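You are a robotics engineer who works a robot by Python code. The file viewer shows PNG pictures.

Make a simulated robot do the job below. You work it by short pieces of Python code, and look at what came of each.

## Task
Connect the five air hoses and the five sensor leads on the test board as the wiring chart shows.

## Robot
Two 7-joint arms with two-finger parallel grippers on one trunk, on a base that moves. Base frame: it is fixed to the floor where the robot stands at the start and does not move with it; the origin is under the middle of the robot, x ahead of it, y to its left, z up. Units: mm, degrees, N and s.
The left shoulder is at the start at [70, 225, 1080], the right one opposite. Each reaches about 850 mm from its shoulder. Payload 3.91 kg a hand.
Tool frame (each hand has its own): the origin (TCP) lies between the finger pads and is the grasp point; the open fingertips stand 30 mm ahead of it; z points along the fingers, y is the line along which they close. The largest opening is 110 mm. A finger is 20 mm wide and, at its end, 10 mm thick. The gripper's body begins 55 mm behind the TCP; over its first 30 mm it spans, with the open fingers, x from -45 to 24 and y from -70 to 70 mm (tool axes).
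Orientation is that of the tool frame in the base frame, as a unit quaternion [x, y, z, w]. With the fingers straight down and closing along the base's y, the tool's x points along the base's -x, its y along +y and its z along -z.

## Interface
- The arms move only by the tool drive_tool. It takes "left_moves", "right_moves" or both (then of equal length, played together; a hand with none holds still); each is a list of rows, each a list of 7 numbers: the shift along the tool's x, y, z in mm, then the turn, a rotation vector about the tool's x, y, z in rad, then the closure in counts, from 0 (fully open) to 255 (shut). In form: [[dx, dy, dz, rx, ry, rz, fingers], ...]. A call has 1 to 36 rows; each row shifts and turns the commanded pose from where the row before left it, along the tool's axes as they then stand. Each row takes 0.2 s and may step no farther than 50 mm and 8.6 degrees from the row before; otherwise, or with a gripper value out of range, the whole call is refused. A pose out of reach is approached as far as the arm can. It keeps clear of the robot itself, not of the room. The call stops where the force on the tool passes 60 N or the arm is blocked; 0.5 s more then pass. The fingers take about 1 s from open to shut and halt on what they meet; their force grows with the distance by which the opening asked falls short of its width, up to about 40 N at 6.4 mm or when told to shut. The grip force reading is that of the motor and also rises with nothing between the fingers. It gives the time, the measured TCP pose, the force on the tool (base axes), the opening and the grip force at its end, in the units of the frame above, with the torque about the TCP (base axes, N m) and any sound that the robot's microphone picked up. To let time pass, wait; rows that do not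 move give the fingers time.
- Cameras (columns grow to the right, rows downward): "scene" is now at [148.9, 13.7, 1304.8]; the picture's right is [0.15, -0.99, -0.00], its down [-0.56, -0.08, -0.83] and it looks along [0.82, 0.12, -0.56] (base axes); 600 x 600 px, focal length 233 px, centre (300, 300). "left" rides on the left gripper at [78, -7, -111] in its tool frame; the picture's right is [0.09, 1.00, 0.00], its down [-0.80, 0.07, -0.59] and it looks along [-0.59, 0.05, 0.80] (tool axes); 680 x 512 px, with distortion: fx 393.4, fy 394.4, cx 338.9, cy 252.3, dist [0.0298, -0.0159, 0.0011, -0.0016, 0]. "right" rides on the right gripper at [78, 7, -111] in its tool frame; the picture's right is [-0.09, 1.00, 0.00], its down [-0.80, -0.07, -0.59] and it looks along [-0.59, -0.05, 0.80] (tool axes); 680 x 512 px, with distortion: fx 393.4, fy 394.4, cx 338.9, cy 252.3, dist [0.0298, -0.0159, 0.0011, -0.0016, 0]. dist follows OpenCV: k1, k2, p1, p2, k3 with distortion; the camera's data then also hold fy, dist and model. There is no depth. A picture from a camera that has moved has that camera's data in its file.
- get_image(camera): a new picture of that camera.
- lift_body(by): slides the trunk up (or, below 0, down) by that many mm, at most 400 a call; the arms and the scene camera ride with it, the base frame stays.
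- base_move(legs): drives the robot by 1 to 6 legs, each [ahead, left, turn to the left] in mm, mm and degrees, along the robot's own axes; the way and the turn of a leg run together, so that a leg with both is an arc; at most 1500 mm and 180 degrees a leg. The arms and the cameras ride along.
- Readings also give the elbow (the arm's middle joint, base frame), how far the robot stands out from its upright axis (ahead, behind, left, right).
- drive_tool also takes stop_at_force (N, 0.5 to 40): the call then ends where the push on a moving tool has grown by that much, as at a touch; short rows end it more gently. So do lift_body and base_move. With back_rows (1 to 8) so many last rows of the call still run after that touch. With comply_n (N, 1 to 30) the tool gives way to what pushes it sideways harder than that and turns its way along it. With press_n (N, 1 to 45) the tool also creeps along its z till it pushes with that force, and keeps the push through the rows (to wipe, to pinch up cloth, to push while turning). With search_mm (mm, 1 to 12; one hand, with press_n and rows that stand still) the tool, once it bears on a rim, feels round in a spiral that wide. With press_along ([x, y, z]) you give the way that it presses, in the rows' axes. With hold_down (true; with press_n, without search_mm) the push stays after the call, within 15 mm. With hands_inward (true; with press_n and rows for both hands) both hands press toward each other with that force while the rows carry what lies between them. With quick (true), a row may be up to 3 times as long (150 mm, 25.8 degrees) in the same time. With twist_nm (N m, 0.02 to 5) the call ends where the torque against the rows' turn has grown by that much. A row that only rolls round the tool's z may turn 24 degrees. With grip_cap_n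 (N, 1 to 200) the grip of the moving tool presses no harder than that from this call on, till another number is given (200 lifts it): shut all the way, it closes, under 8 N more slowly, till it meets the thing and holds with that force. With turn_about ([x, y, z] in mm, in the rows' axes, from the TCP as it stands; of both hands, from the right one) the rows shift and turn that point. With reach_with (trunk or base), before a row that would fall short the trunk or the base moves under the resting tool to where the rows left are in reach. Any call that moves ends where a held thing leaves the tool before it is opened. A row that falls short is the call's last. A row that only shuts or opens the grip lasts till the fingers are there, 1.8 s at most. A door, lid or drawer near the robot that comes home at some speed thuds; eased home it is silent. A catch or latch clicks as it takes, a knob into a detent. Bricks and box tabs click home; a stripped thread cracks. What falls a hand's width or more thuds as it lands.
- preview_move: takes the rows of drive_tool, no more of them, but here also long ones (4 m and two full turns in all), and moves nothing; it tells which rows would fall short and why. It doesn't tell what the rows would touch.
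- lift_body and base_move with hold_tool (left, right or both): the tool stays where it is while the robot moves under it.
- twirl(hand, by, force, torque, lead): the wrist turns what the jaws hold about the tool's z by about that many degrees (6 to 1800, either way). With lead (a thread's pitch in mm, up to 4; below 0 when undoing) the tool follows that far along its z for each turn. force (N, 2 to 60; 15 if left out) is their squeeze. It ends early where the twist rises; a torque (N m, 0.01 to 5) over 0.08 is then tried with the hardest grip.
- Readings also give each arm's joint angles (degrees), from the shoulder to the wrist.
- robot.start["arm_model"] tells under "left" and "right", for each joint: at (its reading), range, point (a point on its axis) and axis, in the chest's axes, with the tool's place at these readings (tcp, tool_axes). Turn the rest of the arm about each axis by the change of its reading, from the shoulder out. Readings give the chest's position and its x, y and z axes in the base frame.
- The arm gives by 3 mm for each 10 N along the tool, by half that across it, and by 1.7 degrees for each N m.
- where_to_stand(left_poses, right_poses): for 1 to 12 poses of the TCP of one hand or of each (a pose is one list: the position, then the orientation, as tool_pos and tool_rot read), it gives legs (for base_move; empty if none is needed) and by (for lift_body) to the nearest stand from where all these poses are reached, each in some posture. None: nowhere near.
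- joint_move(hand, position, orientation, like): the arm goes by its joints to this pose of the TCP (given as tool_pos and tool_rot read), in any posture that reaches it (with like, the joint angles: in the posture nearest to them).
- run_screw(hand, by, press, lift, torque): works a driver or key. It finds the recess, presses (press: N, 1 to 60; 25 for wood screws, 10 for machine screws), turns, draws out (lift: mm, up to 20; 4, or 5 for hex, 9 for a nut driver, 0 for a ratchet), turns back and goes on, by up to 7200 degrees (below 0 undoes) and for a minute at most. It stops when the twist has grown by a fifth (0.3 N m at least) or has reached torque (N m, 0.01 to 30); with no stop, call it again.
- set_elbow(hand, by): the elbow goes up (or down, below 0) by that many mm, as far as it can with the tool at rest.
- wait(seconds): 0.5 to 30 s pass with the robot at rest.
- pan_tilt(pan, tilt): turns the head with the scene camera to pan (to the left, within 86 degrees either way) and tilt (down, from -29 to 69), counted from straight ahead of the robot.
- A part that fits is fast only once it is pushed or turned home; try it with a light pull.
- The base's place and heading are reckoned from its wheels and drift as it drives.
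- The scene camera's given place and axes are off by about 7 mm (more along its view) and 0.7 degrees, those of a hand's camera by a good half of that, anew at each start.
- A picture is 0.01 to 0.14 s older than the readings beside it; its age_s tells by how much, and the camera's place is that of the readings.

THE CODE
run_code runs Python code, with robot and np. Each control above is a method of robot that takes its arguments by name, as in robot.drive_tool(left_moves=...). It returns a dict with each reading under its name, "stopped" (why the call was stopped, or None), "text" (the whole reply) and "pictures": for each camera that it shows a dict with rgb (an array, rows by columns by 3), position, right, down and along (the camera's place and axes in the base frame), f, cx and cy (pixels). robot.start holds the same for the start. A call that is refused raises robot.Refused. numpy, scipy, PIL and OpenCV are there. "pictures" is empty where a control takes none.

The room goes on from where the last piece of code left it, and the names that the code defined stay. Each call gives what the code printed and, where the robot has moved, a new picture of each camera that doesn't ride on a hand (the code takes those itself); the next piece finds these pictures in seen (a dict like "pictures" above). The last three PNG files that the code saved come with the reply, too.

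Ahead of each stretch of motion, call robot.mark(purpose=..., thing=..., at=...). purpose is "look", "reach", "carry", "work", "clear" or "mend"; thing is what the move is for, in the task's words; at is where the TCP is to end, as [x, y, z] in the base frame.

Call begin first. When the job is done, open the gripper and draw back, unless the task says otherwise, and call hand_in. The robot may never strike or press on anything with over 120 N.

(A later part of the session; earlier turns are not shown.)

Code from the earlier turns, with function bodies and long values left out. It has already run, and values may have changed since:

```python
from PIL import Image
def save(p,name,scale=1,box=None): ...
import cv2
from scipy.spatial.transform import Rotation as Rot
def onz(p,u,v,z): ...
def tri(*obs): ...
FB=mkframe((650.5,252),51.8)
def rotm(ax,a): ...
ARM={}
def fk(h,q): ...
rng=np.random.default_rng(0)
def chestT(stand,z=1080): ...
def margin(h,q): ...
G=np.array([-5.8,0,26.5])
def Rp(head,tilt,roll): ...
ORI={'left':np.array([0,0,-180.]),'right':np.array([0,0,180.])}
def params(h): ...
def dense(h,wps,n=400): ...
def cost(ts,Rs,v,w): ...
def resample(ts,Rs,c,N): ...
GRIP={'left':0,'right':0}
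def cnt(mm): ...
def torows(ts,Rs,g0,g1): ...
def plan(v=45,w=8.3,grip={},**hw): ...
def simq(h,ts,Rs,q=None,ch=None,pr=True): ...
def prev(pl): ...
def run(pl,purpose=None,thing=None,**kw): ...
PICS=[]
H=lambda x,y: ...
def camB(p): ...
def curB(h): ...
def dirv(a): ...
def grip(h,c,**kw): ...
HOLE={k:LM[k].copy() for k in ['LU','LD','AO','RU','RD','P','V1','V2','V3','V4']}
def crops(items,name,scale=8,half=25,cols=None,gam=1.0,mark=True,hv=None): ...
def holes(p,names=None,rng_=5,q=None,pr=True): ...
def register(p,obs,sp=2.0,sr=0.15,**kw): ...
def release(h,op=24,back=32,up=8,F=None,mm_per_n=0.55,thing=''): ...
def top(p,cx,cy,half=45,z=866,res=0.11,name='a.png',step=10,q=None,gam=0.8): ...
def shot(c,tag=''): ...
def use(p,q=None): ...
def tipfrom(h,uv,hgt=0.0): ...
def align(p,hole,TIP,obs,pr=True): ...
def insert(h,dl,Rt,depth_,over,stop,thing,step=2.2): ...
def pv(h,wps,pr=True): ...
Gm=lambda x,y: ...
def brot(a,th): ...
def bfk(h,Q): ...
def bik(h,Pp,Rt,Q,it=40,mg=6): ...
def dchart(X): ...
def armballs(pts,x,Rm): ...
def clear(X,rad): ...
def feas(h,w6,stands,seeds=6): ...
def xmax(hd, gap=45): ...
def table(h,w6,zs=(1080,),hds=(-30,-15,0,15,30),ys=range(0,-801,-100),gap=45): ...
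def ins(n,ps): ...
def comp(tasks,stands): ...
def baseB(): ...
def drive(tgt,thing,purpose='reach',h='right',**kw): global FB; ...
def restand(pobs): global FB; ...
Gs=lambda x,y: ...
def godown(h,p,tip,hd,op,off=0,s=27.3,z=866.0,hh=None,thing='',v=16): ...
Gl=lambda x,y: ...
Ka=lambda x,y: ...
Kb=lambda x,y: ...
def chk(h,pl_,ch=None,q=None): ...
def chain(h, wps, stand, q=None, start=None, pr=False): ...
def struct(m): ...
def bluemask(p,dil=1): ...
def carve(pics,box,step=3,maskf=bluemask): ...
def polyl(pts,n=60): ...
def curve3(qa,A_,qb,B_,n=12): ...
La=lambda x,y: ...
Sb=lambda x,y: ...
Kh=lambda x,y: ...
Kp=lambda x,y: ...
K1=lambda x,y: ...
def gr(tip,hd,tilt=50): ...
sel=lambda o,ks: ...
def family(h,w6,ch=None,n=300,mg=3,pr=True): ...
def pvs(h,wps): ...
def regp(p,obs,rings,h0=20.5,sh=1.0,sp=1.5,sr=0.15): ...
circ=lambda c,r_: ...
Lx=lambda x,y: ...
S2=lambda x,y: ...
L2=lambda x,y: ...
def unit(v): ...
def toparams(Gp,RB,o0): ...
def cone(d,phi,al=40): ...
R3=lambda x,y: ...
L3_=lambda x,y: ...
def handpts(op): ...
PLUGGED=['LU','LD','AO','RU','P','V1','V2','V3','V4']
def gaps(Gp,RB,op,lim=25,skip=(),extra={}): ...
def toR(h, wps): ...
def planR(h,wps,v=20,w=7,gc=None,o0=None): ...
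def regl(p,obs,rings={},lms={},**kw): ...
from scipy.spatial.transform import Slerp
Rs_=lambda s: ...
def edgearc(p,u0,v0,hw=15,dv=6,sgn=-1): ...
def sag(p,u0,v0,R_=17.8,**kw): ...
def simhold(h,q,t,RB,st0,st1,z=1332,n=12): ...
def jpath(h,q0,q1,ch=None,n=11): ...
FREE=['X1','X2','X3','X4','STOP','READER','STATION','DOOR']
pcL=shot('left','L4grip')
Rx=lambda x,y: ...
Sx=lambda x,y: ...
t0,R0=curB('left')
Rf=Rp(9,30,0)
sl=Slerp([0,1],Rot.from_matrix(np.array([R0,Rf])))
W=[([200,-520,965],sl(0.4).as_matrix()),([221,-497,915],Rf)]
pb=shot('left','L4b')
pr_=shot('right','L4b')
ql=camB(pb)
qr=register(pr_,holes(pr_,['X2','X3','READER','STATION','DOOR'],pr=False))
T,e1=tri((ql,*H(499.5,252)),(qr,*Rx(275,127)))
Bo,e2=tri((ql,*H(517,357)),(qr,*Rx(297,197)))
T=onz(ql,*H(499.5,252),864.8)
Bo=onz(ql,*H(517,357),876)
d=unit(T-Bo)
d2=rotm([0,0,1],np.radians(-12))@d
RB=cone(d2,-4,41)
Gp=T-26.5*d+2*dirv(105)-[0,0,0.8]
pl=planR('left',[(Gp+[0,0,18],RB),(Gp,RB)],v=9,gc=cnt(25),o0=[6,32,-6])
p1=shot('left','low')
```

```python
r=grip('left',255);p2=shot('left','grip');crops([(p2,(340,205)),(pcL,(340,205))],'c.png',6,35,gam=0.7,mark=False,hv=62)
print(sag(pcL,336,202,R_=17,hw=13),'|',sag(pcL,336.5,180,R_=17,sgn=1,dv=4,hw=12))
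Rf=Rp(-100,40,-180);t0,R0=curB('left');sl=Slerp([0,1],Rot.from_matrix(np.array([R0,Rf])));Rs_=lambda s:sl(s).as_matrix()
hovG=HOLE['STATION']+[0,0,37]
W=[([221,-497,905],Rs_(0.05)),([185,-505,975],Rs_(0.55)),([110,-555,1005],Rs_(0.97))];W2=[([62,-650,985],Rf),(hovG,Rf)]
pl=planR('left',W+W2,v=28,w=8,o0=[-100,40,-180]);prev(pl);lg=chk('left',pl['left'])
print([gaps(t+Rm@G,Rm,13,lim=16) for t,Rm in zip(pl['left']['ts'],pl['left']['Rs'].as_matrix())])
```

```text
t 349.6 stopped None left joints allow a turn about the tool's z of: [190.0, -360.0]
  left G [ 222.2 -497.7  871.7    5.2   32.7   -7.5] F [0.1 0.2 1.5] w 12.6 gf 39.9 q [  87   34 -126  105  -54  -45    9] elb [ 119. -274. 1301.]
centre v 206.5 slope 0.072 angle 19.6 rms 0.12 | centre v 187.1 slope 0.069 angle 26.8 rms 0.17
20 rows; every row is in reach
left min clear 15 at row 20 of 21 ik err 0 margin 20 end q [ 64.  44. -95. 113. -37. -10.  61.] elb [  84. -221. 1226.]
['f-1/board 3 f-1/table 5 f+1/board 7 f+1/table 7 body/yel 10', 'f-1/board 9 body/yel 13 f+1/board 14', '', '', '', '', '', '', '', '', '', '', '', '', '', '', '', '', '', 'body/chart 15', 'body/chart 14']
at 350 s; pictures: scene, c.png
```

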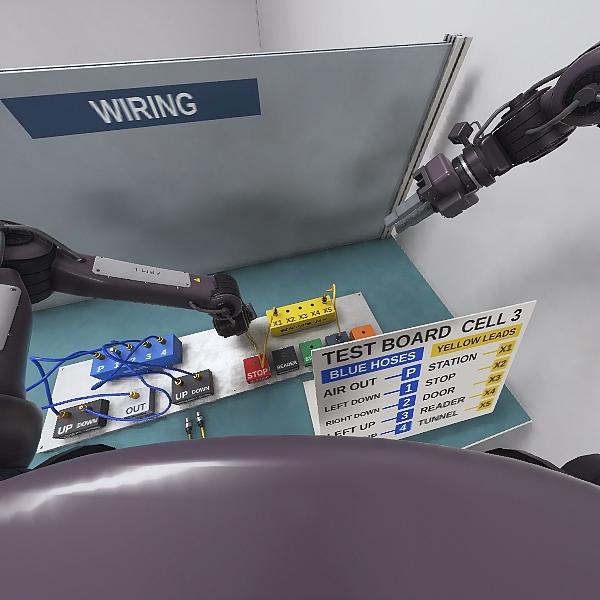

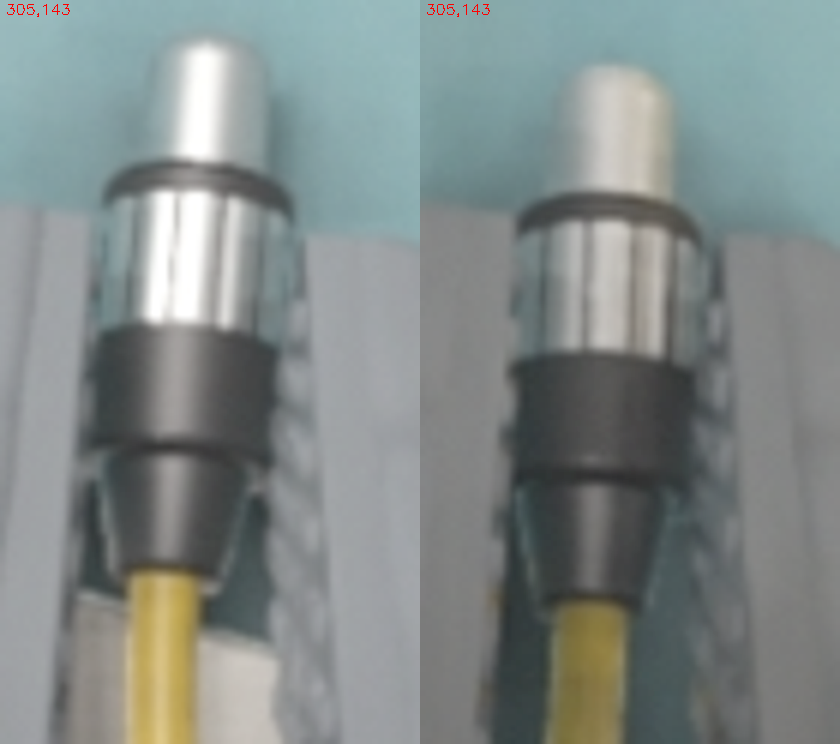

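```python
print(sag(p2,336.5,197,R_=17,hw=13),'|',sag(p2,337.5,175,R_=17,sgn=1,dv=4,hw=12))
pl=planR('left',W,v=28,w=8,o0=[-100,40,-175]);r=run(pl,'carry','sensor lead STATION to X1')
ps=shot('scene','c');save(ps,'a.png',4,box=(130,230,380,420));pr_=shot('right','c');save(pr_,'b.png',2,box=(60,0,560,320))
```

```text
centre v 201.7 slope 0.096 angle 18.4 rms 0.15 | centre v 181.4 slope 0.089 angle 24.4 rms 0.14
t 353.7 stopped None left joints allow a turn about the tool's z of: [230.0, -120.0]
  left G [ 109.7 -555.5 1003.9 -100.1   38.  -178.1] F [ 0.2  0.  -1. ] w 12.6 gf 40.0 q [  84   69 -104  123  -42    8   56] elb [  27. -123. 1313.]
at 354 s; pictures: scene, a.png, b.png
```

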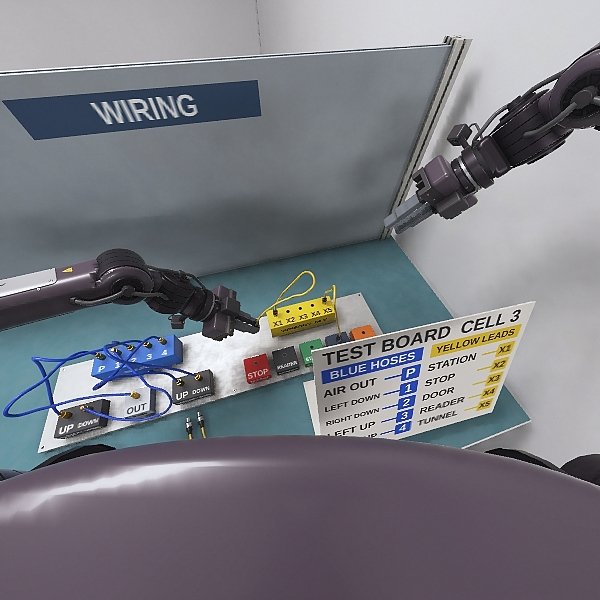

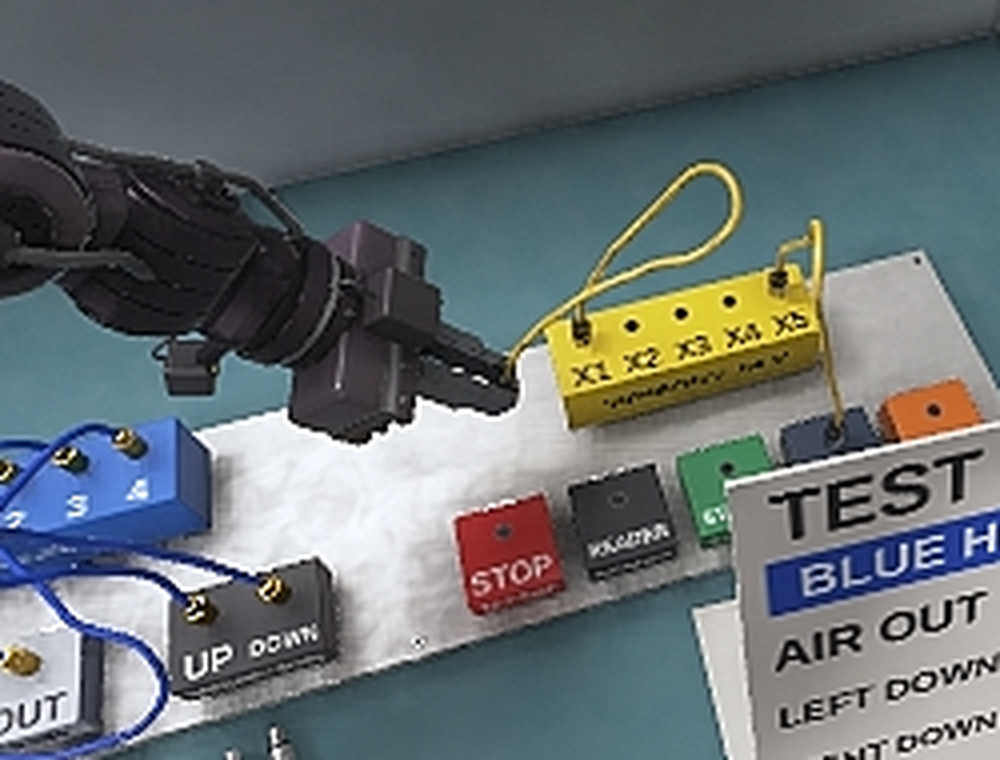

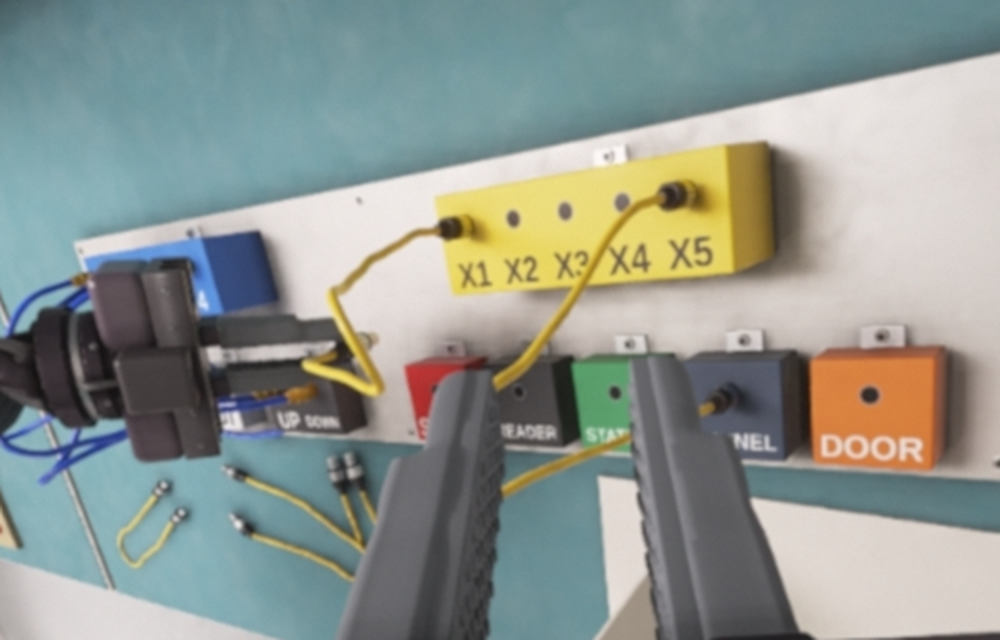

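```python
Rf=Rp(-101,41.5,-180)
pl=planR('left',[([64,-650,985],Rf),(hovG+[0,0,1],Rf)],v=26,w=8,o0=[-101,41.5,-180]);r=run(pl,'carry','sensor lead STATION to X1')
pa=shot('left','hovSTA');save(pa,'b.png',1.5);ps=shot('scene','c');save(ps,'a.png',4,box=(150,230,400,420))
o=holes(pa,FREE);crops([(pa,(340,185))],'c.png',6,35,gam=0.7,mark=False,hv=70)
```

```text
t 356.7 stopped None left joints allow a turn about the tool's z of: [250.0, -120.0]
  left G [  58.5 -687.7  939.6 -101.6   41.4 -180.4] F [ 0.4  0.8 -0.5] w 12.6 gf 40.6 q [  72   44 -105  114  -30   -6   63] elb [  93. -223. 1253.]
X3 [ 1.2 -2.2] 0.58 0.72 | X4 [ 1.2 -2.4] 0.33 0.70 | STATION [ 0.6 -1.2] 0.06 0.17 | DOOR [-4.9  4.6] 0.09 0.21 |
at 357 s; pictures: scene, b.png, a.png, c.png
```

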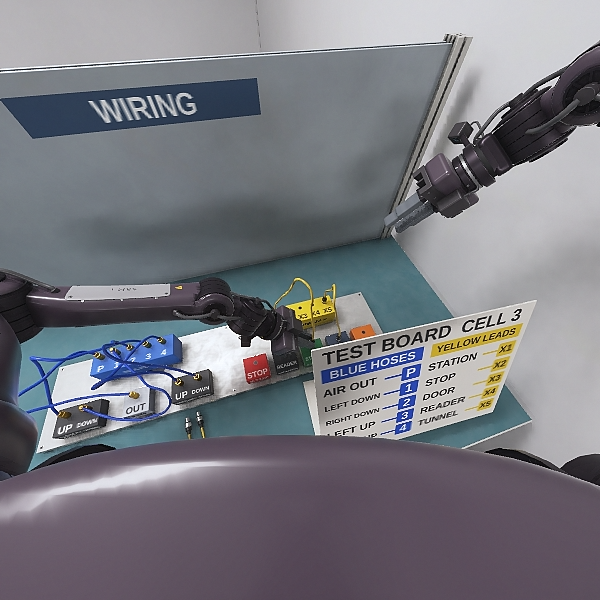

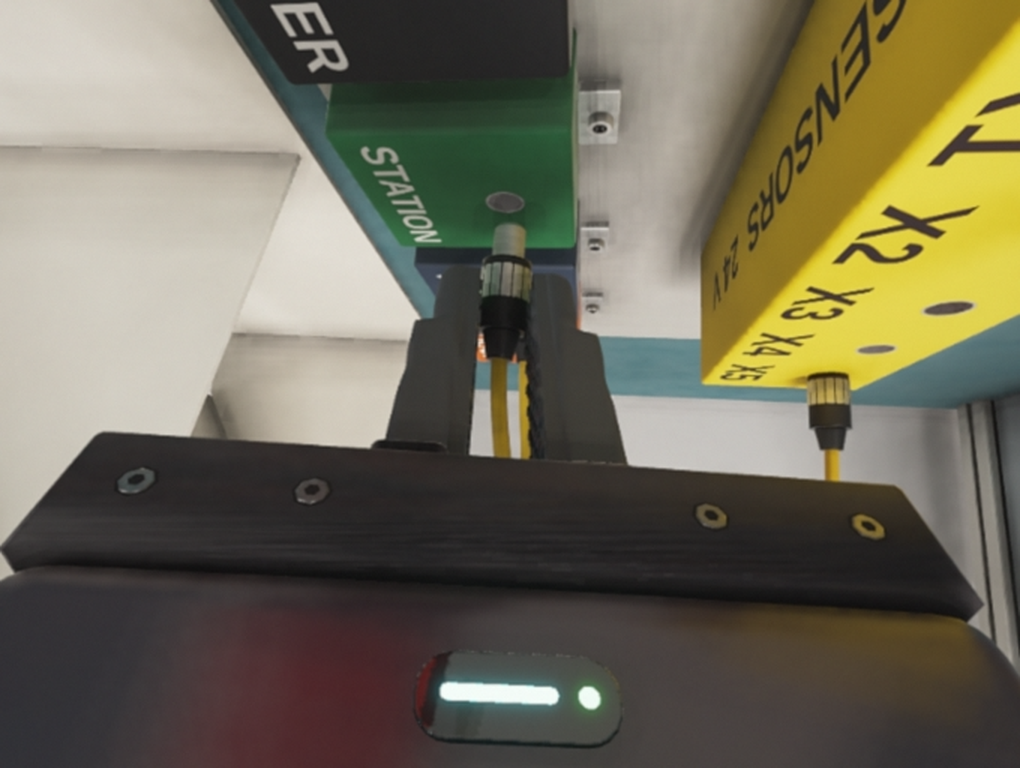

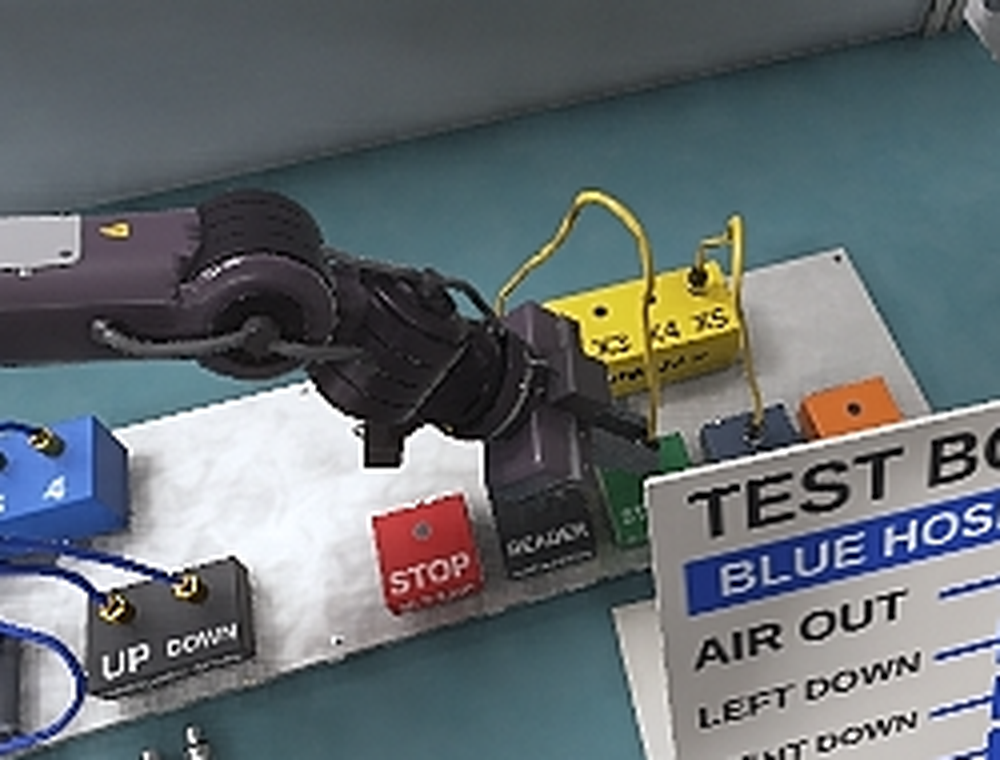

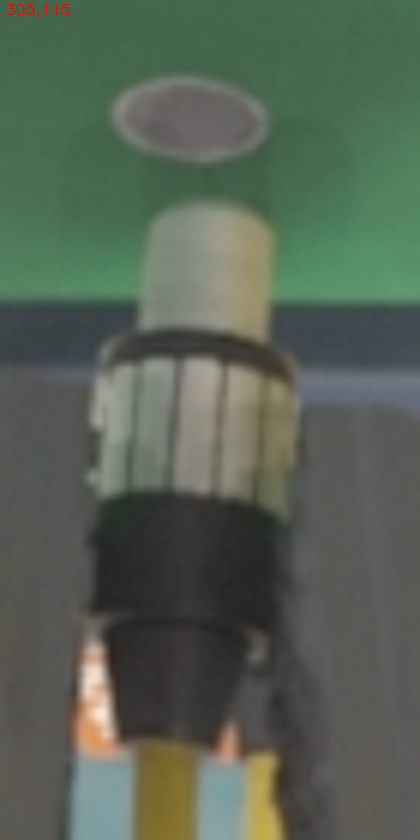

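```python
o=sel(o,['X3','X4']);o['STATION']=np.array([336.3,134.25])
TIP,s_=tipfrom('left',(339.8,147.7),0.6);print(TIP,s_)
dl,t,Rt=align(pa,'STATION',TIP,o)
r=insert('left',dl,Rt,12,10.5,22,'sensor lead STATION to X1',step=2.6)
pa=shot('left','inSTA');crops([(pa,(340,185))],'c.png',6,35,gam=0.7,mark=False,hv=70)
```

```text
[14.76  0.36 50.07] 31.27123062944211
reg shift [-0.4   0.73 -0.23] [ 0.01 -0.01  0.15] res [ 0.1 -0.1 -0.   0.  -0.1  0.1]
delta [-1.91  0.35 -6.14] axis [-0.01 -0.02 -1.  ]
t 359.4 stopped None left joints allow a turn about the tool's z of: [250.0, -120.0] heard: snap
  left G [  56.2 -687.3  919.9 -101.4   42.5 -180.2] F [-0.5  2.4 15.1] w 12.6 gf 39.6 q [  70   43 -107  111  -26   -6   60] elb [  94. -226. 1245.]
at 359 s; pictures: scene, c.png
```

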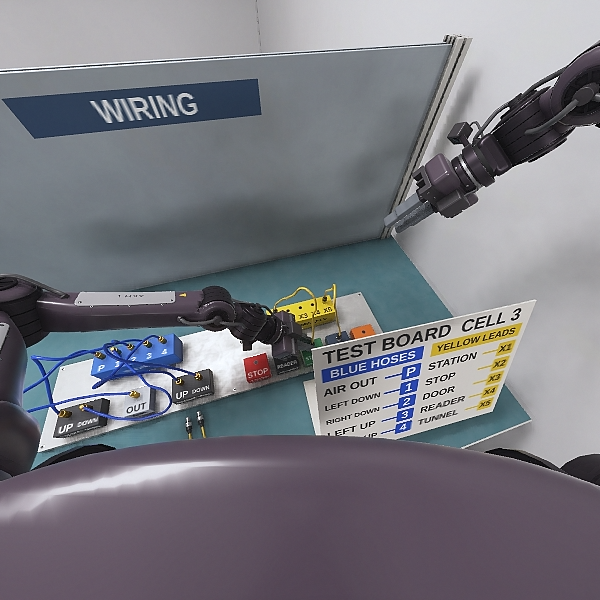

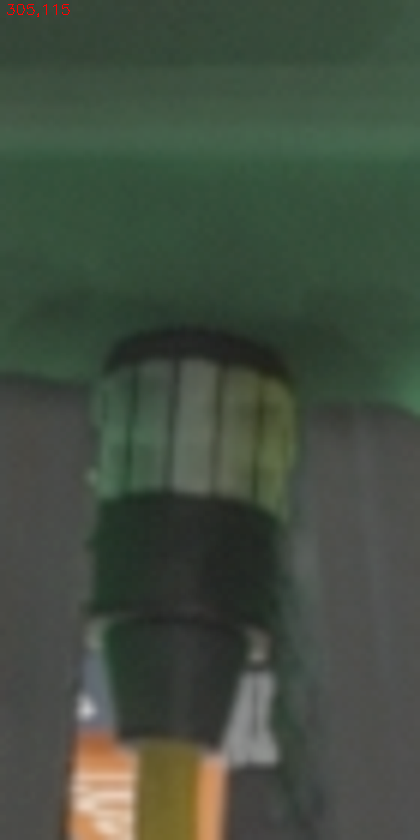

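```python
PLUGGED.append('STATION');FREE.remove('STATION')
r=release('left',op=24,back=45,up=18,thing='sensor lead STATION to X1')
ps=shot('scene','relSTA');save(ps,'a.png',3,box=(100,230,420,450))
def fam2(h,w,st=None,n=200):
    Q=family(h,w,ch=None if st is None else chestT(st,st[3] if len(st)>3 else 1332),n=n,pr=False)
    Q=[q for q in Q if q[0]>0 and q[2]<0];Q=sorted(Q,key=lambda q:-margin(h,q))[:3]
    return ' '.join('%s m%.0f'%(q.round(0).astype(int).tolist(),margin(h,q)) for q in Q)
GS=dict(L2a=gr((-43,-143),73),L2b=gr((-98,-127),52),L3a=gr((-15,-361),10),L3b=gr((-20,-335),3),L1a=gr((-73,-9),-58),L1b=gr((-108,-29),-58))
for st in (None,[-305,-540,10],[-450,-540,-5],[-450,-450,0]):
    print(st)
    for k,w in GS.items(): print(' ',k,fam2('left',w,st))
```

```text
t 361.3 stopped None left joints allow a turn about the tool's z of: [240.0, -120.0]
  left G [  63.8 -644.2  940.  -101.3   41.5 -180.1] F [ 0.1 -0.5  0.5] w 24.5 gf 0.0 q [  74   52 -108  117  -29   -3   59] elb [  79. -187. 1265.]
None
  L2a [10, 80, -95, 128, 26, -99, -29] m16 [28, 78, -116, 128, 35, -100, -33] m15 [39, 76, -130, 127, 43, -101, -37] m14
  L2b [35, 73, -130, 127, -45, -104, 41] m11 [19, 75, -111, 126, -55, -106, 45] m9 [47, 71, -144, 127, -36, -103, 37] m3
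  L3a 
  L3b 
  L1a 
  L1b 
[-305, -540, 10]
  L2a [33, 60, -97, 120, 7, -102, -42] m13 [43, 58, -111, 119, 23, -103, -51] m12 [13, 58, -68, 119, -24, -103, -25] m12
  L2b [48, 62, -118, 124, -67, -99, 27] m16 [60, 60, -132, 125, -55, -97, 21] m15 [69, 57, -144, 126, -41, -95, 14] m3
  L3a [58, 28, -129, 121, -66, -101, 10] m14 [65, 24, -137, 123, -50, -99, 2] m10 [50, 30, -120, 120, -80, -105, 16] m4
  L3b [12, 54, -105, 123, 74, -37, -152] m10 [25, 52, -121, 122, 81, -41, -149] m3 [67, 21, -144, 123, -74, -100, 28] m3
  L1a [54, 86, -115, 68, -5, 64, -148] m24 [41, 87, -100, 68, -10, 64, -152] m20 [29, 86, -86, 67, -14, 64, -155] m17
  L1b [10, 91, -76, 75, 1, 61, -147] m25 [24, 91, -90, 75, 0, 61, -148] m24 [40, 91, -105, 75, -2, 61, -149] m23
[-450, -540, -5]
  L2a [8, 59, -56, 109, 15, -99, -61] m16 [26, 58, -84, 106, 52, -102, -85] m13 [35, 57, -96, 103, 67, -104, -94] m11
  L2b [54, 72, -112, 120, -50, -85, 10] m24 [60, 73, -122, 121, -34, -84, -2] m23 [47, 69, -104, 118, -67, -85, 24] m17
  L3a [79, 29, -140, 117, -57, -80, 18] m7 [78, 23, -140, 115, -72, -79, 35] m7 [33, 49, -110, 114, 78, -63, -135] m6
  L3b [17, 61, -92, 119, 58, -49, -130] m25 [4, 60, -76, 119, 55, -46, -135] m25 [36, 60, -114, 118, 62, -53, -123] m22
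  L1a [11, 82, -81, 52, 28, 66, -115] m49 [2, 83, -67, 54, 17, 67, -124] m48 [21, 79, -96, 47, 44, 65, -101] m40
  L1b [4, 87, -81, 61, 37, 60, -112] m47 [20, 86, -100, 60, 43, 59, -107] m41 [34, 84, -119, 56, 53, 57, -100] m28
[-450, -450, 0]
  L2a [22, 42, -67, 104, -1, -109, -49] m6 [17, 40, -59, 103, -15, -109, -41] m6 [33, 43, -86, 102, 28, -110, -66] m5
  L2b [45, 59, -108, 120, 0, -98, -38] m17 [51, 57, -119, 120, 14, -98, -47] m17 [57, 54, -128, 119, 28, -99, -55] m16
  L3a [61, 27, -116, 110, -37, -87, -24] m28 [60, 26, -113, 108, -51, -87, -12] m28 [63, 29, -121, 111, -19, -86, -38] m26
  L3b [14, 38, -86, 111, 67, -53, -152] m17 [52, 34, -130, 111, 71, -71, -124] m13 [37, 38, -112, 110, 72, -63, -138] m12
  L1a [43, 87, -101, 78, 0, 50, -135] m37 [28, 87, -85, 78, -2, 50, -137] m35 [11, 87, -66, 78, -4, 50, -138] m34
  L1b [10, 92, -74, 86, 7, 46, -134] m38 [26, 92, -88, 86, 5, 46, -135] m37 [46, 92, -108, 86, 4, 46, -136] m36
at 361 s; pictures: scene, a.png
```

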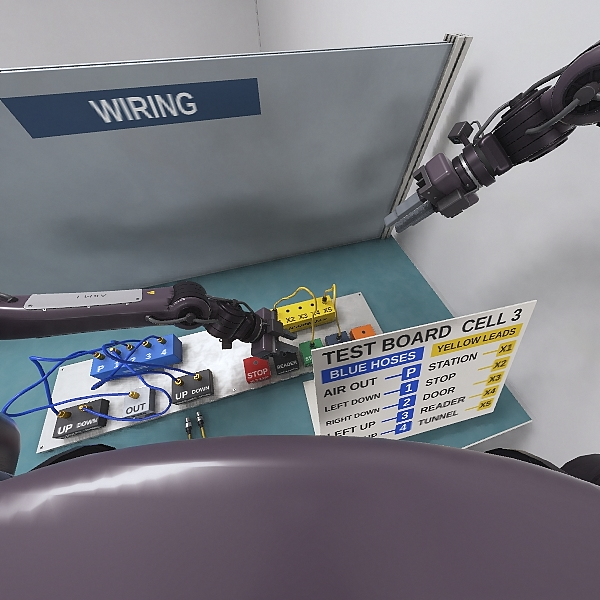

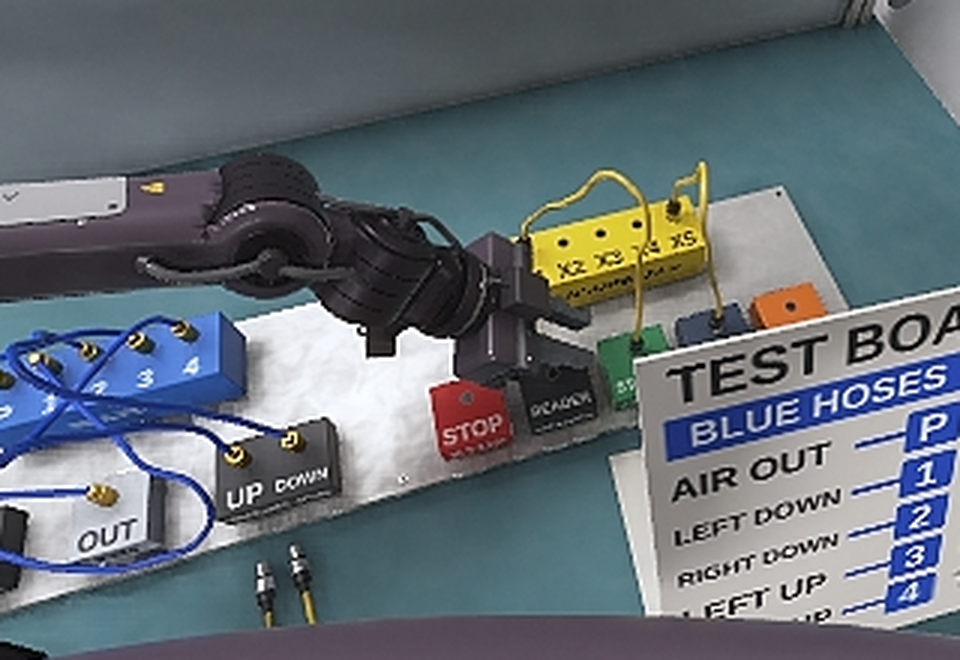

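```python
ARCH=carve([PICS[149],PICS[147],PICS[150]],[(-80,220),(-420,40),(935,1180)],step=4,maskf=lambda p:bluemask(p,1))
print(len(ARCH))
def plot3(X,name,box=((-120,260),(-460,60),(860,1200)),s=2):
    (x0,x1),(y0,y1),(z0,z1)=box;W_=int((y1-y0)*s);a=np.full((int((x1-x0)*s+(z1-z0)*s),W_,3),255,np.uint8);Hh=int((x1-x0)*s)
    for p in X[np.argsort(X[:,2])]:
        c=int(np.clip((p[2]-930)/220*255,0,255));cv2.circle(a,(int((y1-p[1])*s),int((x1-p[0])*s)),3,(c,0,255-c),-1);cv2.circle(a,(int((y1-p[1])*s),Hh+int((z1-p[2])*s)),2,(c,0,255-c),-1)
    for x in range(int(np.ceil(x0/50))*50,x1,50): cv2.line(a,(0,int((x1-x)*s)),(W_,int((x1-x)*s)),(200,200,200));cv2.putText(a,'x%d'%x,(2,int((x1-x)*s)),0,.45,(0,0,0))
    for z in range(900,z1,50): cv2.line(a,(0,Hh+int((z1-z)*s)),(W_,Hh+int((z1-z)*s)),(200,200,200));cv2.putText(a,'z%d'%z,(2,Hh+int((z1-z)*s)),0,.45,(0,0,0))
    for y in range(int(np.ceil(y0/50))*50,y1,50): cv2.line(a,(int((y1-y)*s),0),(int((y1-y)*s),a.shape[0]),(200,200,200));cv2.putText(a,str(y),(int((y1-y)*s),12),0,.45,(0,0,0))
    Image.fromarray(a).save(name)
plot3(ARCH,'a.png',s=1.5)
```

```text
14244
at 361 s; pictures: a.png
```

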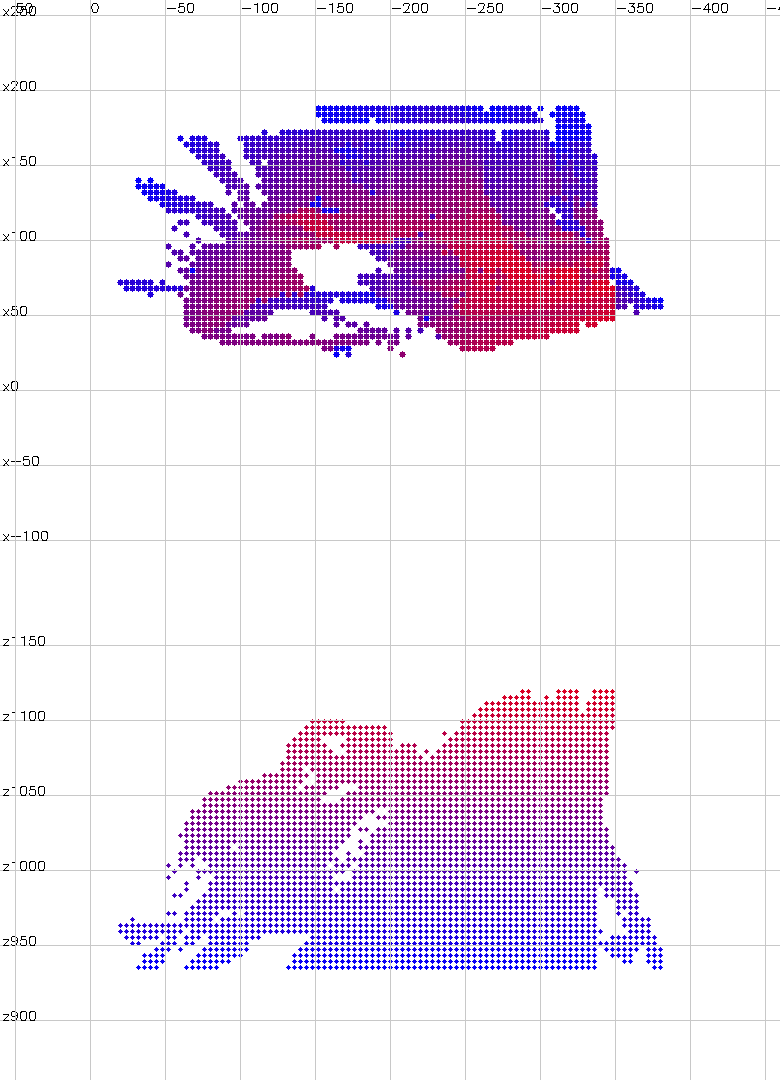

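```python
def dbox(X,b):
    lo,hi=np.array(b[::2]),np.array(b[1::2]);return np.linalg.norm(np.maximum(np.maximum(lo-X,X-hi),0),axis=-1)
HB=(25,190,-360,-55,860,1120);YB=(50,180,-790,-605,860,1135)
def score(h,w6,stands,seeds=14):
    Rt=Rp(*w6[3:]);p=np.array(w6[:3])-Rt@G;St=np.repeat(np.array(stands,float),seeds,0);N=len(St)
    Rc=Rot.from_euler('z',St[:,2:3],degrees=True).as_matrix();tc=np.c_[St[:,:2],St[:,3]]
    Q0=np.array([70,45,-100,95,-20,-20,-40.])+rng.uniform(-1,1,(N,7))*[45,35,40,25,50,70,110]
    Q,n,pts,x,Rm=bik(h,np.einsum('nji,nj->ni',Rc,p-tc),Rc.transpose(0,2,1)@Rt,Q0)
    X,rad=armballs(np.einsum('nij,nkj->nki',Rc,pts)+tc[:,None],np.einsum('nij,nj->ni',Rc,x)+tc,Rc@Rm)
    col=tc[:,:2]-60*Rc[:,:2,0]
    c=np.minimum.reduce([(dchart(X)-rad).min(1),(dbox(X[:,:14],HB)-rad[:14]).min(1),(X[:,:14,2]-rad[:14]).min(1)-880,(np.linalg.norm(X[:,8:,:2]-col[:,None],axis=2)-rad[8:]).min(1)-150])
    r_=ARM[h]['rng'];m=np.minimum(Q-r_[:,0],r_[:,1]-Q).min(1);s=np.minimum(m,c/2);s[(n>1.5)|(Q[:,0]<20)|(Q[:,2]>-40)|(Q[:,1]>85)]=-99
    s=s.reshape(-1,seeds);i=s.argmax(1);return s.max(1),Q.reshape(-1,seeds,7)[np.arange(len(s)),i]
for z in (1332,1420):
  st=[(x,y,hd,z) for x in (-310,-400,-500,-600) for y in (-540,-420,-300) for hd in (-17,0,17)]
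  print('z',z);print('      ',' '.join('%4d'%s[0] for s in st));print('      ',' '.join('%4d'%s[1] for s in st));print('      ',' '.join('%4d'%s[2] for s in st))
  for h,k in [('left','L2a'),('left','L2b'),('left','L3a'),('left','L3b'),('left','L1a'),('right','L2a'),('right','L2b'),('right','L3a')]:
    s,Q=score(h,GS[k],st);print(h[0],k,' ',' '.join('%4d'%v if v>-90 else '   .' for v in s))
```

```text
z 1332
       -310 -310 -310 -310 -310 -310 -310 -310 -310 -400 -400 -400 -400 -400 -400 -400 -400 -400 -500 -500 -500 -500 -500 -500 -500 -500 -500 -600 -600 -600 -600 -600 -600 -600 -600 -600
       -540 -540 -540 -420 -420 -420 -300 -300 -300 -540 -540 -540 -420 -420 -420 -300 -300 -300 -540 -540 -540 -420 -420 -420 -300 -300 -300 -540 -540 -540 -420 -420 -420 -300 -300 -300
        -17    0   17  -17    0   17  -17    0   17  -17    0   17  -17    0   17  -17    0   17  -17    0   17  -17    0   17  -17    0   17  -17    0   17  -17    0   17  -17    0   17
l L2a     15   12   13    .    .    .    .    .    .    6   13   15    .    .    .    .    .    .    .   17   20    .    6   10    .    .    6    8   24   24   10   14   21    .   12    .
l L2b     12   13   20    .    .    6    .    .    .   19   22   24    8    9   13    .    .    .   24   24   24    7   16   20    .    .    9   24   24   24   21   23   24    9   13   20
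l L3a      .   10    8    .  -14  -14    .   -3   -8   16   14   20   11   18   24    8   16   15   14   24   24   24   24   24   21   24   14   24   24   24   24   24   24   24   24    6
l L3b      .    7   17    .  -11   -8    .  -16  -19    6   11   24   12   21   15   10   20   21   24   24   24   17   24   24   24   24   23   24   24   24   24   24   24   24   24   16
l L1a      .   16   16    .    .    6    .    .   23    .   24   22    .    .   24    .    .   24    .   24   24    .   24   24    .   24   24    6    .    .   24   24   24    .   24   24
r L2a      .  -32    8  -14    6   15    5    7   11    .   -1    7   13    9   10   24    7   10    .    .   15    .   24   12   24   24   16    .    .   14    .   13   24    7   24   24
r L2b      .    .  -21  -14    4   11  -23  -21  -20    .    .   -2    7    6   18   21    9   14    .    .   15    8   23   15   24   24   16    .    .   13    .   16   24   20   24   24
r L3a      .  -32  -20  -27  -14  -14    0   -3   -8    7    8  -32   19  -11  -12   24   12    7    6   20   20   24   24   12   24   24   24    .   16   24   19   24   24   24   24   24
z 1420
       -310 -310 -310 -310 -310 -310 -310 -310 -310 -400 -400 -400 -400 -400 -400 -400 -400 -400 -500 -500 -500 -500 -500 -500 -500 -500 -500 -600 -600 -600 -600 -600 -600 -600 -600 -600
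       -540 -540 -540 -420 -420 -420 -300 -300 -300 -540 -540 -540 -420 -420 -420 -300 -300 -300 -540 -540 -540 -420 -420 -420 -300 -300 -300 -540 -540 -540 -420 -420 -420 -300 -300 -300
        -17    0   17  -17    0   17  -17    0   17  -17    0   17  -17    0   17  -17    0   17  -17    0   17  -17    0   17  -17    0   17  -17    0   17  -17    0   17  -17    0   17
l L2a      .   19   21    .    6    9    .    .    .    .   23   24    6   11   14    .    .    9   10   24   24   11   17   24    7   12   10   24   24   22   24   24    .   20   15    .
l L2b     19    6    6    0    5   11    .    .    .   20   14   24   15   17   21    .    7   11   24   24   24   23   24   24   11   15   21   24   24   24   24   24   24   19   24   20
l L3a      4    6    8  -16  -14  -14    0   -3   -8   10   13   24   20   20   17   19   22   11   24   24   24   23   24   24   24   23    8   24   24   24   24   24   19   24   18    .
l L3b      6    .   23  -15  -11  -20  -14  -16  -19    .   22   24   18    8   19   21   21   14   24   24   24   20   24   24   24   24   18   24   24   24   24   24   24   24   24    7
l L1a      .    .   24    .   17   24    6   24   24    .    .   19    .   24   24   22   24   23    .    .    .    .   24   24   24   24   24    .    .    .    .   24    .   24   24   24
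r L2a      .    .    7   14    6   13   22    6   13    .    .    9    9   19   11   24   22   14    .    .   12    .   17   24   17   24   24    .    .    .    .    .   24    .   24   24
r L2b      .    .    .  -19   -2    8  -23  -21  -24    .    .    .    8   16   17   20   21   15    .    .    6    .   16   24   24   24   24    .    .    .    .    7   24   12   24   24
r L3a      .  -12  -11  -28  -14  -14    0    .   -8    .   14    7   16   14   15   24   24    6    .   13   24   21   24   24   24   24   24    .    .   24   10   24   24   24   24   24
at 361 s; pictures: none, as the robot has not moved
```

```python
STF=[-510,-520,3];STW=[-303,-543,-17]
def ride(h,q,st0,st1,z=1332,n=9,boxes=(HB,YB)):
    out=[]
    for s in np.linspace(0,1,n):
        st=np.array(st0)+(np.array(st1)-st0)*s;Rc,tc=chestT(st,z);x,Rm,pts,_=fk(h,q);t=Rc@x+tc;RB=Rc@Rm;X,rad=armballs((pts@Rc.T+tc)[None],t[None],RB[None])
        out.append('%s c%.0f h%.0f y%.0f'%((t+RB@G).round(0).astype(int).tolist(),(dchart(X)-rad).min(),(dbox(X,HB)-rad).min(),(dbox(X,YB)-rad).min()))
    print(h,'ride',' | '.join(out))
def chk2(h,ts,Rs,q=None,ch=None):
    lg=simq(h,ts,Rs,q=q,ch=ch,pr=False);X,rad=armballs(np.array([l[2] for l in lg]),ts,Rs.as_matrix());Q=np.array([l[0] for l in lg])
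    print(h,'chart',(dchart(X)-rad).min(1).round(0).astype(int).min(),'hoses',(dbox(X,HB)-rad).min(1).round(0).astype(int).min(),'err %.0f'%max(l[1] for l in lg),'qmin',Q.min(0).round(0),'qmax',Q.max(0).round(0),'end',Q[-1].round(0));return lg
ORI['left']=params('left')[3:];ORI['right']=params('right')[3:]
t0,R0=curB('left');Rr=Rp(15,22,0);sl=Slerp([0,1],Rot.from_matrix(np.array([R0,Rr])))
W=[([85,-575,990],sl(0.25).as_matrix()),([110,-510,1030],Rr)]
pl=planR('left',W,v=35,w=8.3,o0=[15,22,0]);prev(pl);lg=chk2('left',pl['left']['ts'],pl['left']['Rs']);qL=lg[-1][0]
ride('left',qL,baseB(),STF)
pr2=plan(v=10,right=[[150,-860,1295,63,35,71]]);prev(pr2);lgr=chk2('right',pr2['right']['ts'],pr2['right']['Rs']);ride('right',lgr[-1][0],baseB(),STF)
gb=GS['L2b'];lg=chain('left',[[-125,-200,960,48,45,0],[gb[0],gb[1],915,52,50,0],gb],(*STF,1332),q=qL,start=[35,22,0],pr=True)
```

```text
12 rows; every row is in reach
left chart 45 hoses 22 err 0 qmin [  73.   28. -117.  117.  -80.  -12.   41.] qmax [ 113.   58. -103.  132.  -29.   -0.   59.] end [ 113.   28. -117.  132.  -80.  -12.   42.]
left ride [107, -511, 1037] c77 h85 y13 | [79, -490, 1037] c80 h66 y33 | [51, -470, 1037] c90 h50 y54 | [22, -449, 1037] c99 h48 y80 | [-8, -429, 1037] c112 h57 y110 | [-39, -408, 1037] c131 h61 y142 | [-71, -388, 1037] c151 h81 y175 | [-103, -369, 1037] c172 h109 y209 | [-136, -349, 1037] c196 h137 y244
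10 rows; every row is in reach
right chart 140 hoses 503 err 0 qmin [ 115.   50. -103.   87.  -76.   36.  -50.] qmax [127.  59. -99.  97. -71.  45. -50.] end [ 127.   50. -103.   87.  -76.   45.  -50.]
right ride [146, -861, 1303] c207 h508 y179 | [134, -838, 1303] c197 h506 y171 | [121, -814, 1303] c187 h484 y166 | [106, -790, 1303] c177 h462 y163 | [91, -766, 1303] c167 h440 y163 | [75, -741, 1303] c156 h417 y163 | [58, -716, 1303] c146 h395 y163 | [40, -690, 1303] c136 h372 y163 | [21, -664, 1303] c128 h350 y164
  left 0 [ 114.   28. -118.  132.  -79.  -11.   43.] e0 elb [-209. -153. 1435.] wr [-199. -393. 1240.]
  left 5 [  87.   32. -142.  110.  -83.  -56.   58.] e0 elb [-203. -132. 1306.] wr [-215. -276. 1038.]
  left 6 [  83.   31. -141.  105.  -79.  -58.   55.] e0 elb [-204. -134. 1284.] wr [-215. -276. 1010.]
(-510, -520, 3, 1332) clear 196 err 8 at [-130. -183.  964.] qmin [  83.   22. -143.  105.  -83.  -58.   43.] qmax [ 114.   33. -118.  133.  -79.  -11.   64.]
at 361 s; pictures: scene
```

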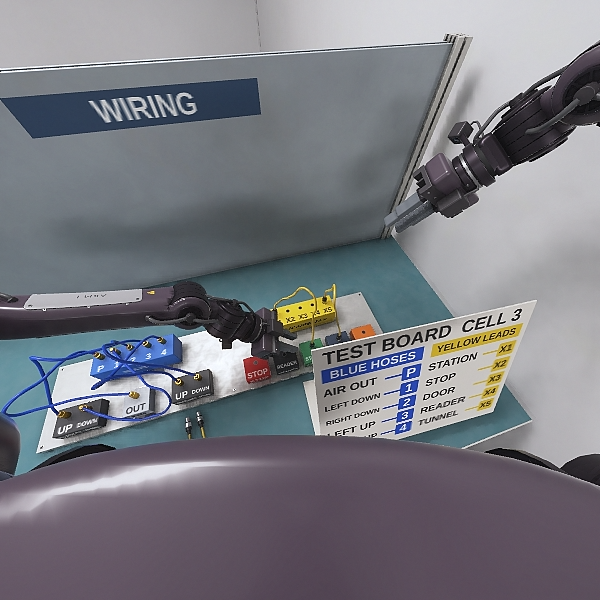

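```python
def addhand(pl,h,wps):
    N=len(list(pl.values())[0]['rows']);ts,Rs=dense(h,wps);c=cost(ts,Rs,45,8.3);ts,Rs=resample(ts,Rs,c,N)
    pl[h]=dict(rows=torows(ts,Rs,GRIP[h],GRIP[h]),ts=ts,Rs=Rs,end=np.array(wps[-1],float));return pl
pl=planR('left',W,v=35,w=8.3,o0=[15,22,0]);addhand(pl,'right',[[150,-860,1285,63,35,71]])
r=run(pl,'reach','sensor lead READER to X4')
if not r['stopped']:
    r=drive(STF,'sensor lead READER to X4',h='left');ORI['left']=ORI['left']+[20,0,0];ORI['right']=ORI['right']+[20,0,0]
    ps=shot('scene','F');pr_=shot('right','F');pl_=shot('left','F');save(pl_,'a.png',1.5);save(pr_,'b.png',1.5)
    o1=holes(pr_,FREE,rng_=10);o3=holes(ps,FREE,rng_=10)
```

```text
t 364.3 stopped None left joints allow a turn about the tool's z of: [220.0, -130.0] right joints allow a turn about the tool's z of: [220.0, -140.0]
  left G [ 109.6 -509.1 1028.8   14.9   22.    -0.2] F [-0.   0.5  0.7] w 24.5 gf 0.0 q [ 118   26 -122  133  -74  -10   44] elb [ 101. -308. 1448.]
  right G [ 150.5 -860.8 1284.6   62.5   34.8   70.5] F [-0.6  0.2 -0.3] w 24.4 gf 0.0 q [ 129   52 -107   90  -72   45  -48] elb [ -216. -1037.  1446.]
from [-302.73 -543.08  -17.11] leg [-209.6   -2.6   20.1]
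t 366.6 stopped None
  left G [-131.6 -343.7 1029.1   35.2   22.1   -0.1] F [-0.4  0.6  0.2] w 24.5 gf 0.1 q [ 118   26 -123  133  -74  -10   44] elb [-208. -157. 1446.]
  right G [  26.8 -660.4 1285.9   82.8   35.    70.6] F [-0.1  0.  -0.6] w 24.4 gf 0.1 q [ 129   52 -107   90  -72   45  -48] elb [-253. -952. 1446.]
base [-508.35 -514.39    3.09]
STOP [0.3 3.3] 0.41 0.72 | READER [0.3 3.1] 0.38 0.77 | 
X2 [1.1 2.5] 1.16 0.60 | X3 [0.1 2.5] 1.02 0.58 | X4 [1.3 4.8] 0.55 0.48 | STOP [0.8 3. ] 0.73 0.61 | READER [0.5 2.8] 0.33 0.58 | DOOR [-6.7 -0.3] 0.26 0.27 |
at 367 s; pictures: scene, a.png, b.png
```

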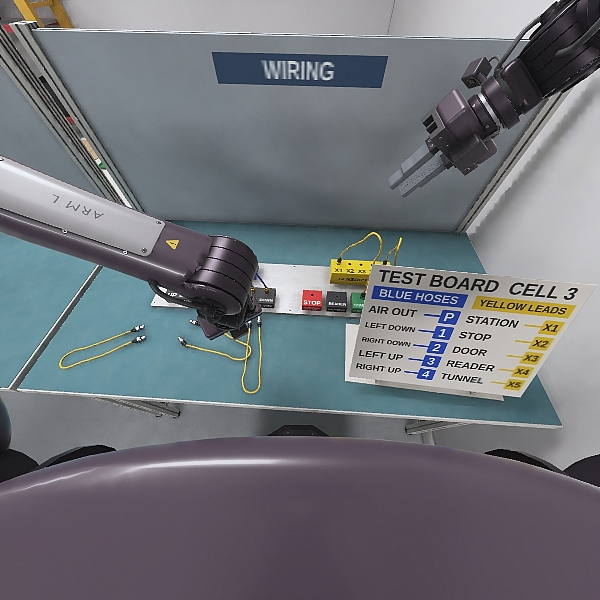

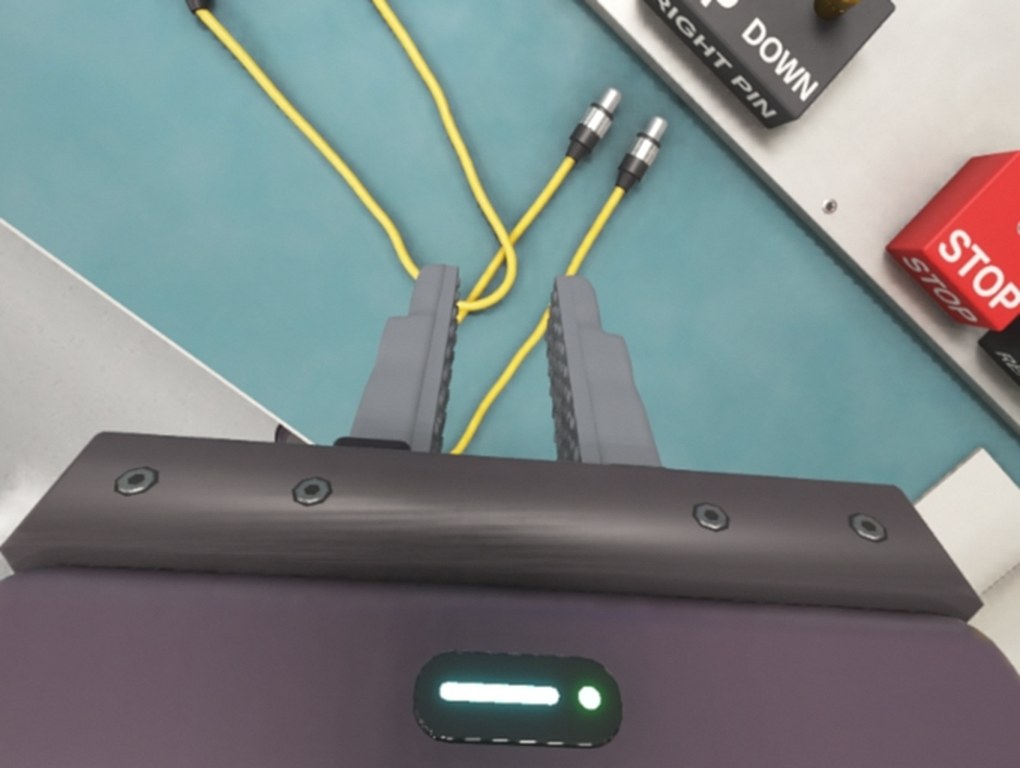

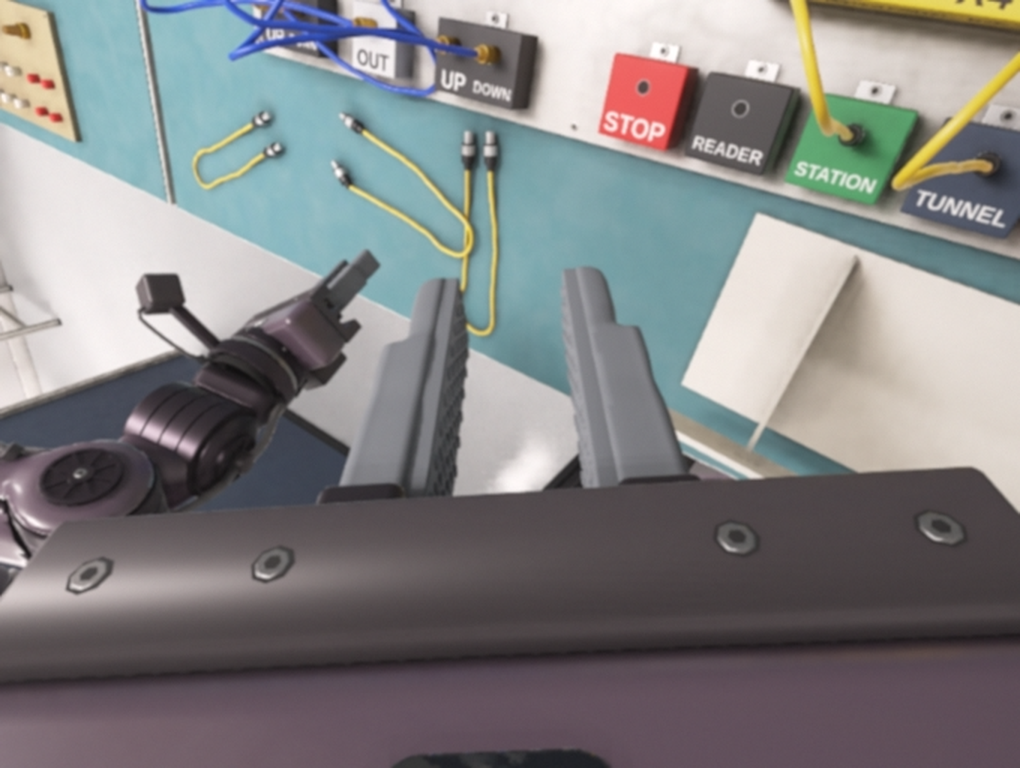

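```python
restand([(pr_,sel(o1,['STOP','READER'])),(ps,sel(o3,['X2','X3','STOP','READER']))])
pr_['FB']=FB;pl_['FB']=FB;ps['FB']=FB
top(pr_,-80,-150,half=70,z=866.5,res=0.17)
gb=gr((-98,-127),52);ga=gr((-43,-143),73)
for gg in (gb,ga):
    lg=pv('left',[[gg[0]-8,gg[1]-50,960,gg[3]-3,45,0],[gg[0],gg[1],915,gg[3],50,0],gg],pr=False);print(lg[-1][0].round(0),round(max(l[1] for l in lg)))
```

```text
stand shift [ 0.71  3.13 -0.04] cost 0.2 [ 0.  -0.   0.  -0.  -0.  -0.  -0.   0.1  0.1  0.   0.   0. ]
base [-508.69 -517.88    3.13]
every row is in reach
[  82.   32. -140.  106.  -81.  -59.   56.] 5
every row is in reach
[  85.   14. -141.   84.  -81.  -28.   63.] 0
at 367 s; pictures: scene, a.png
```

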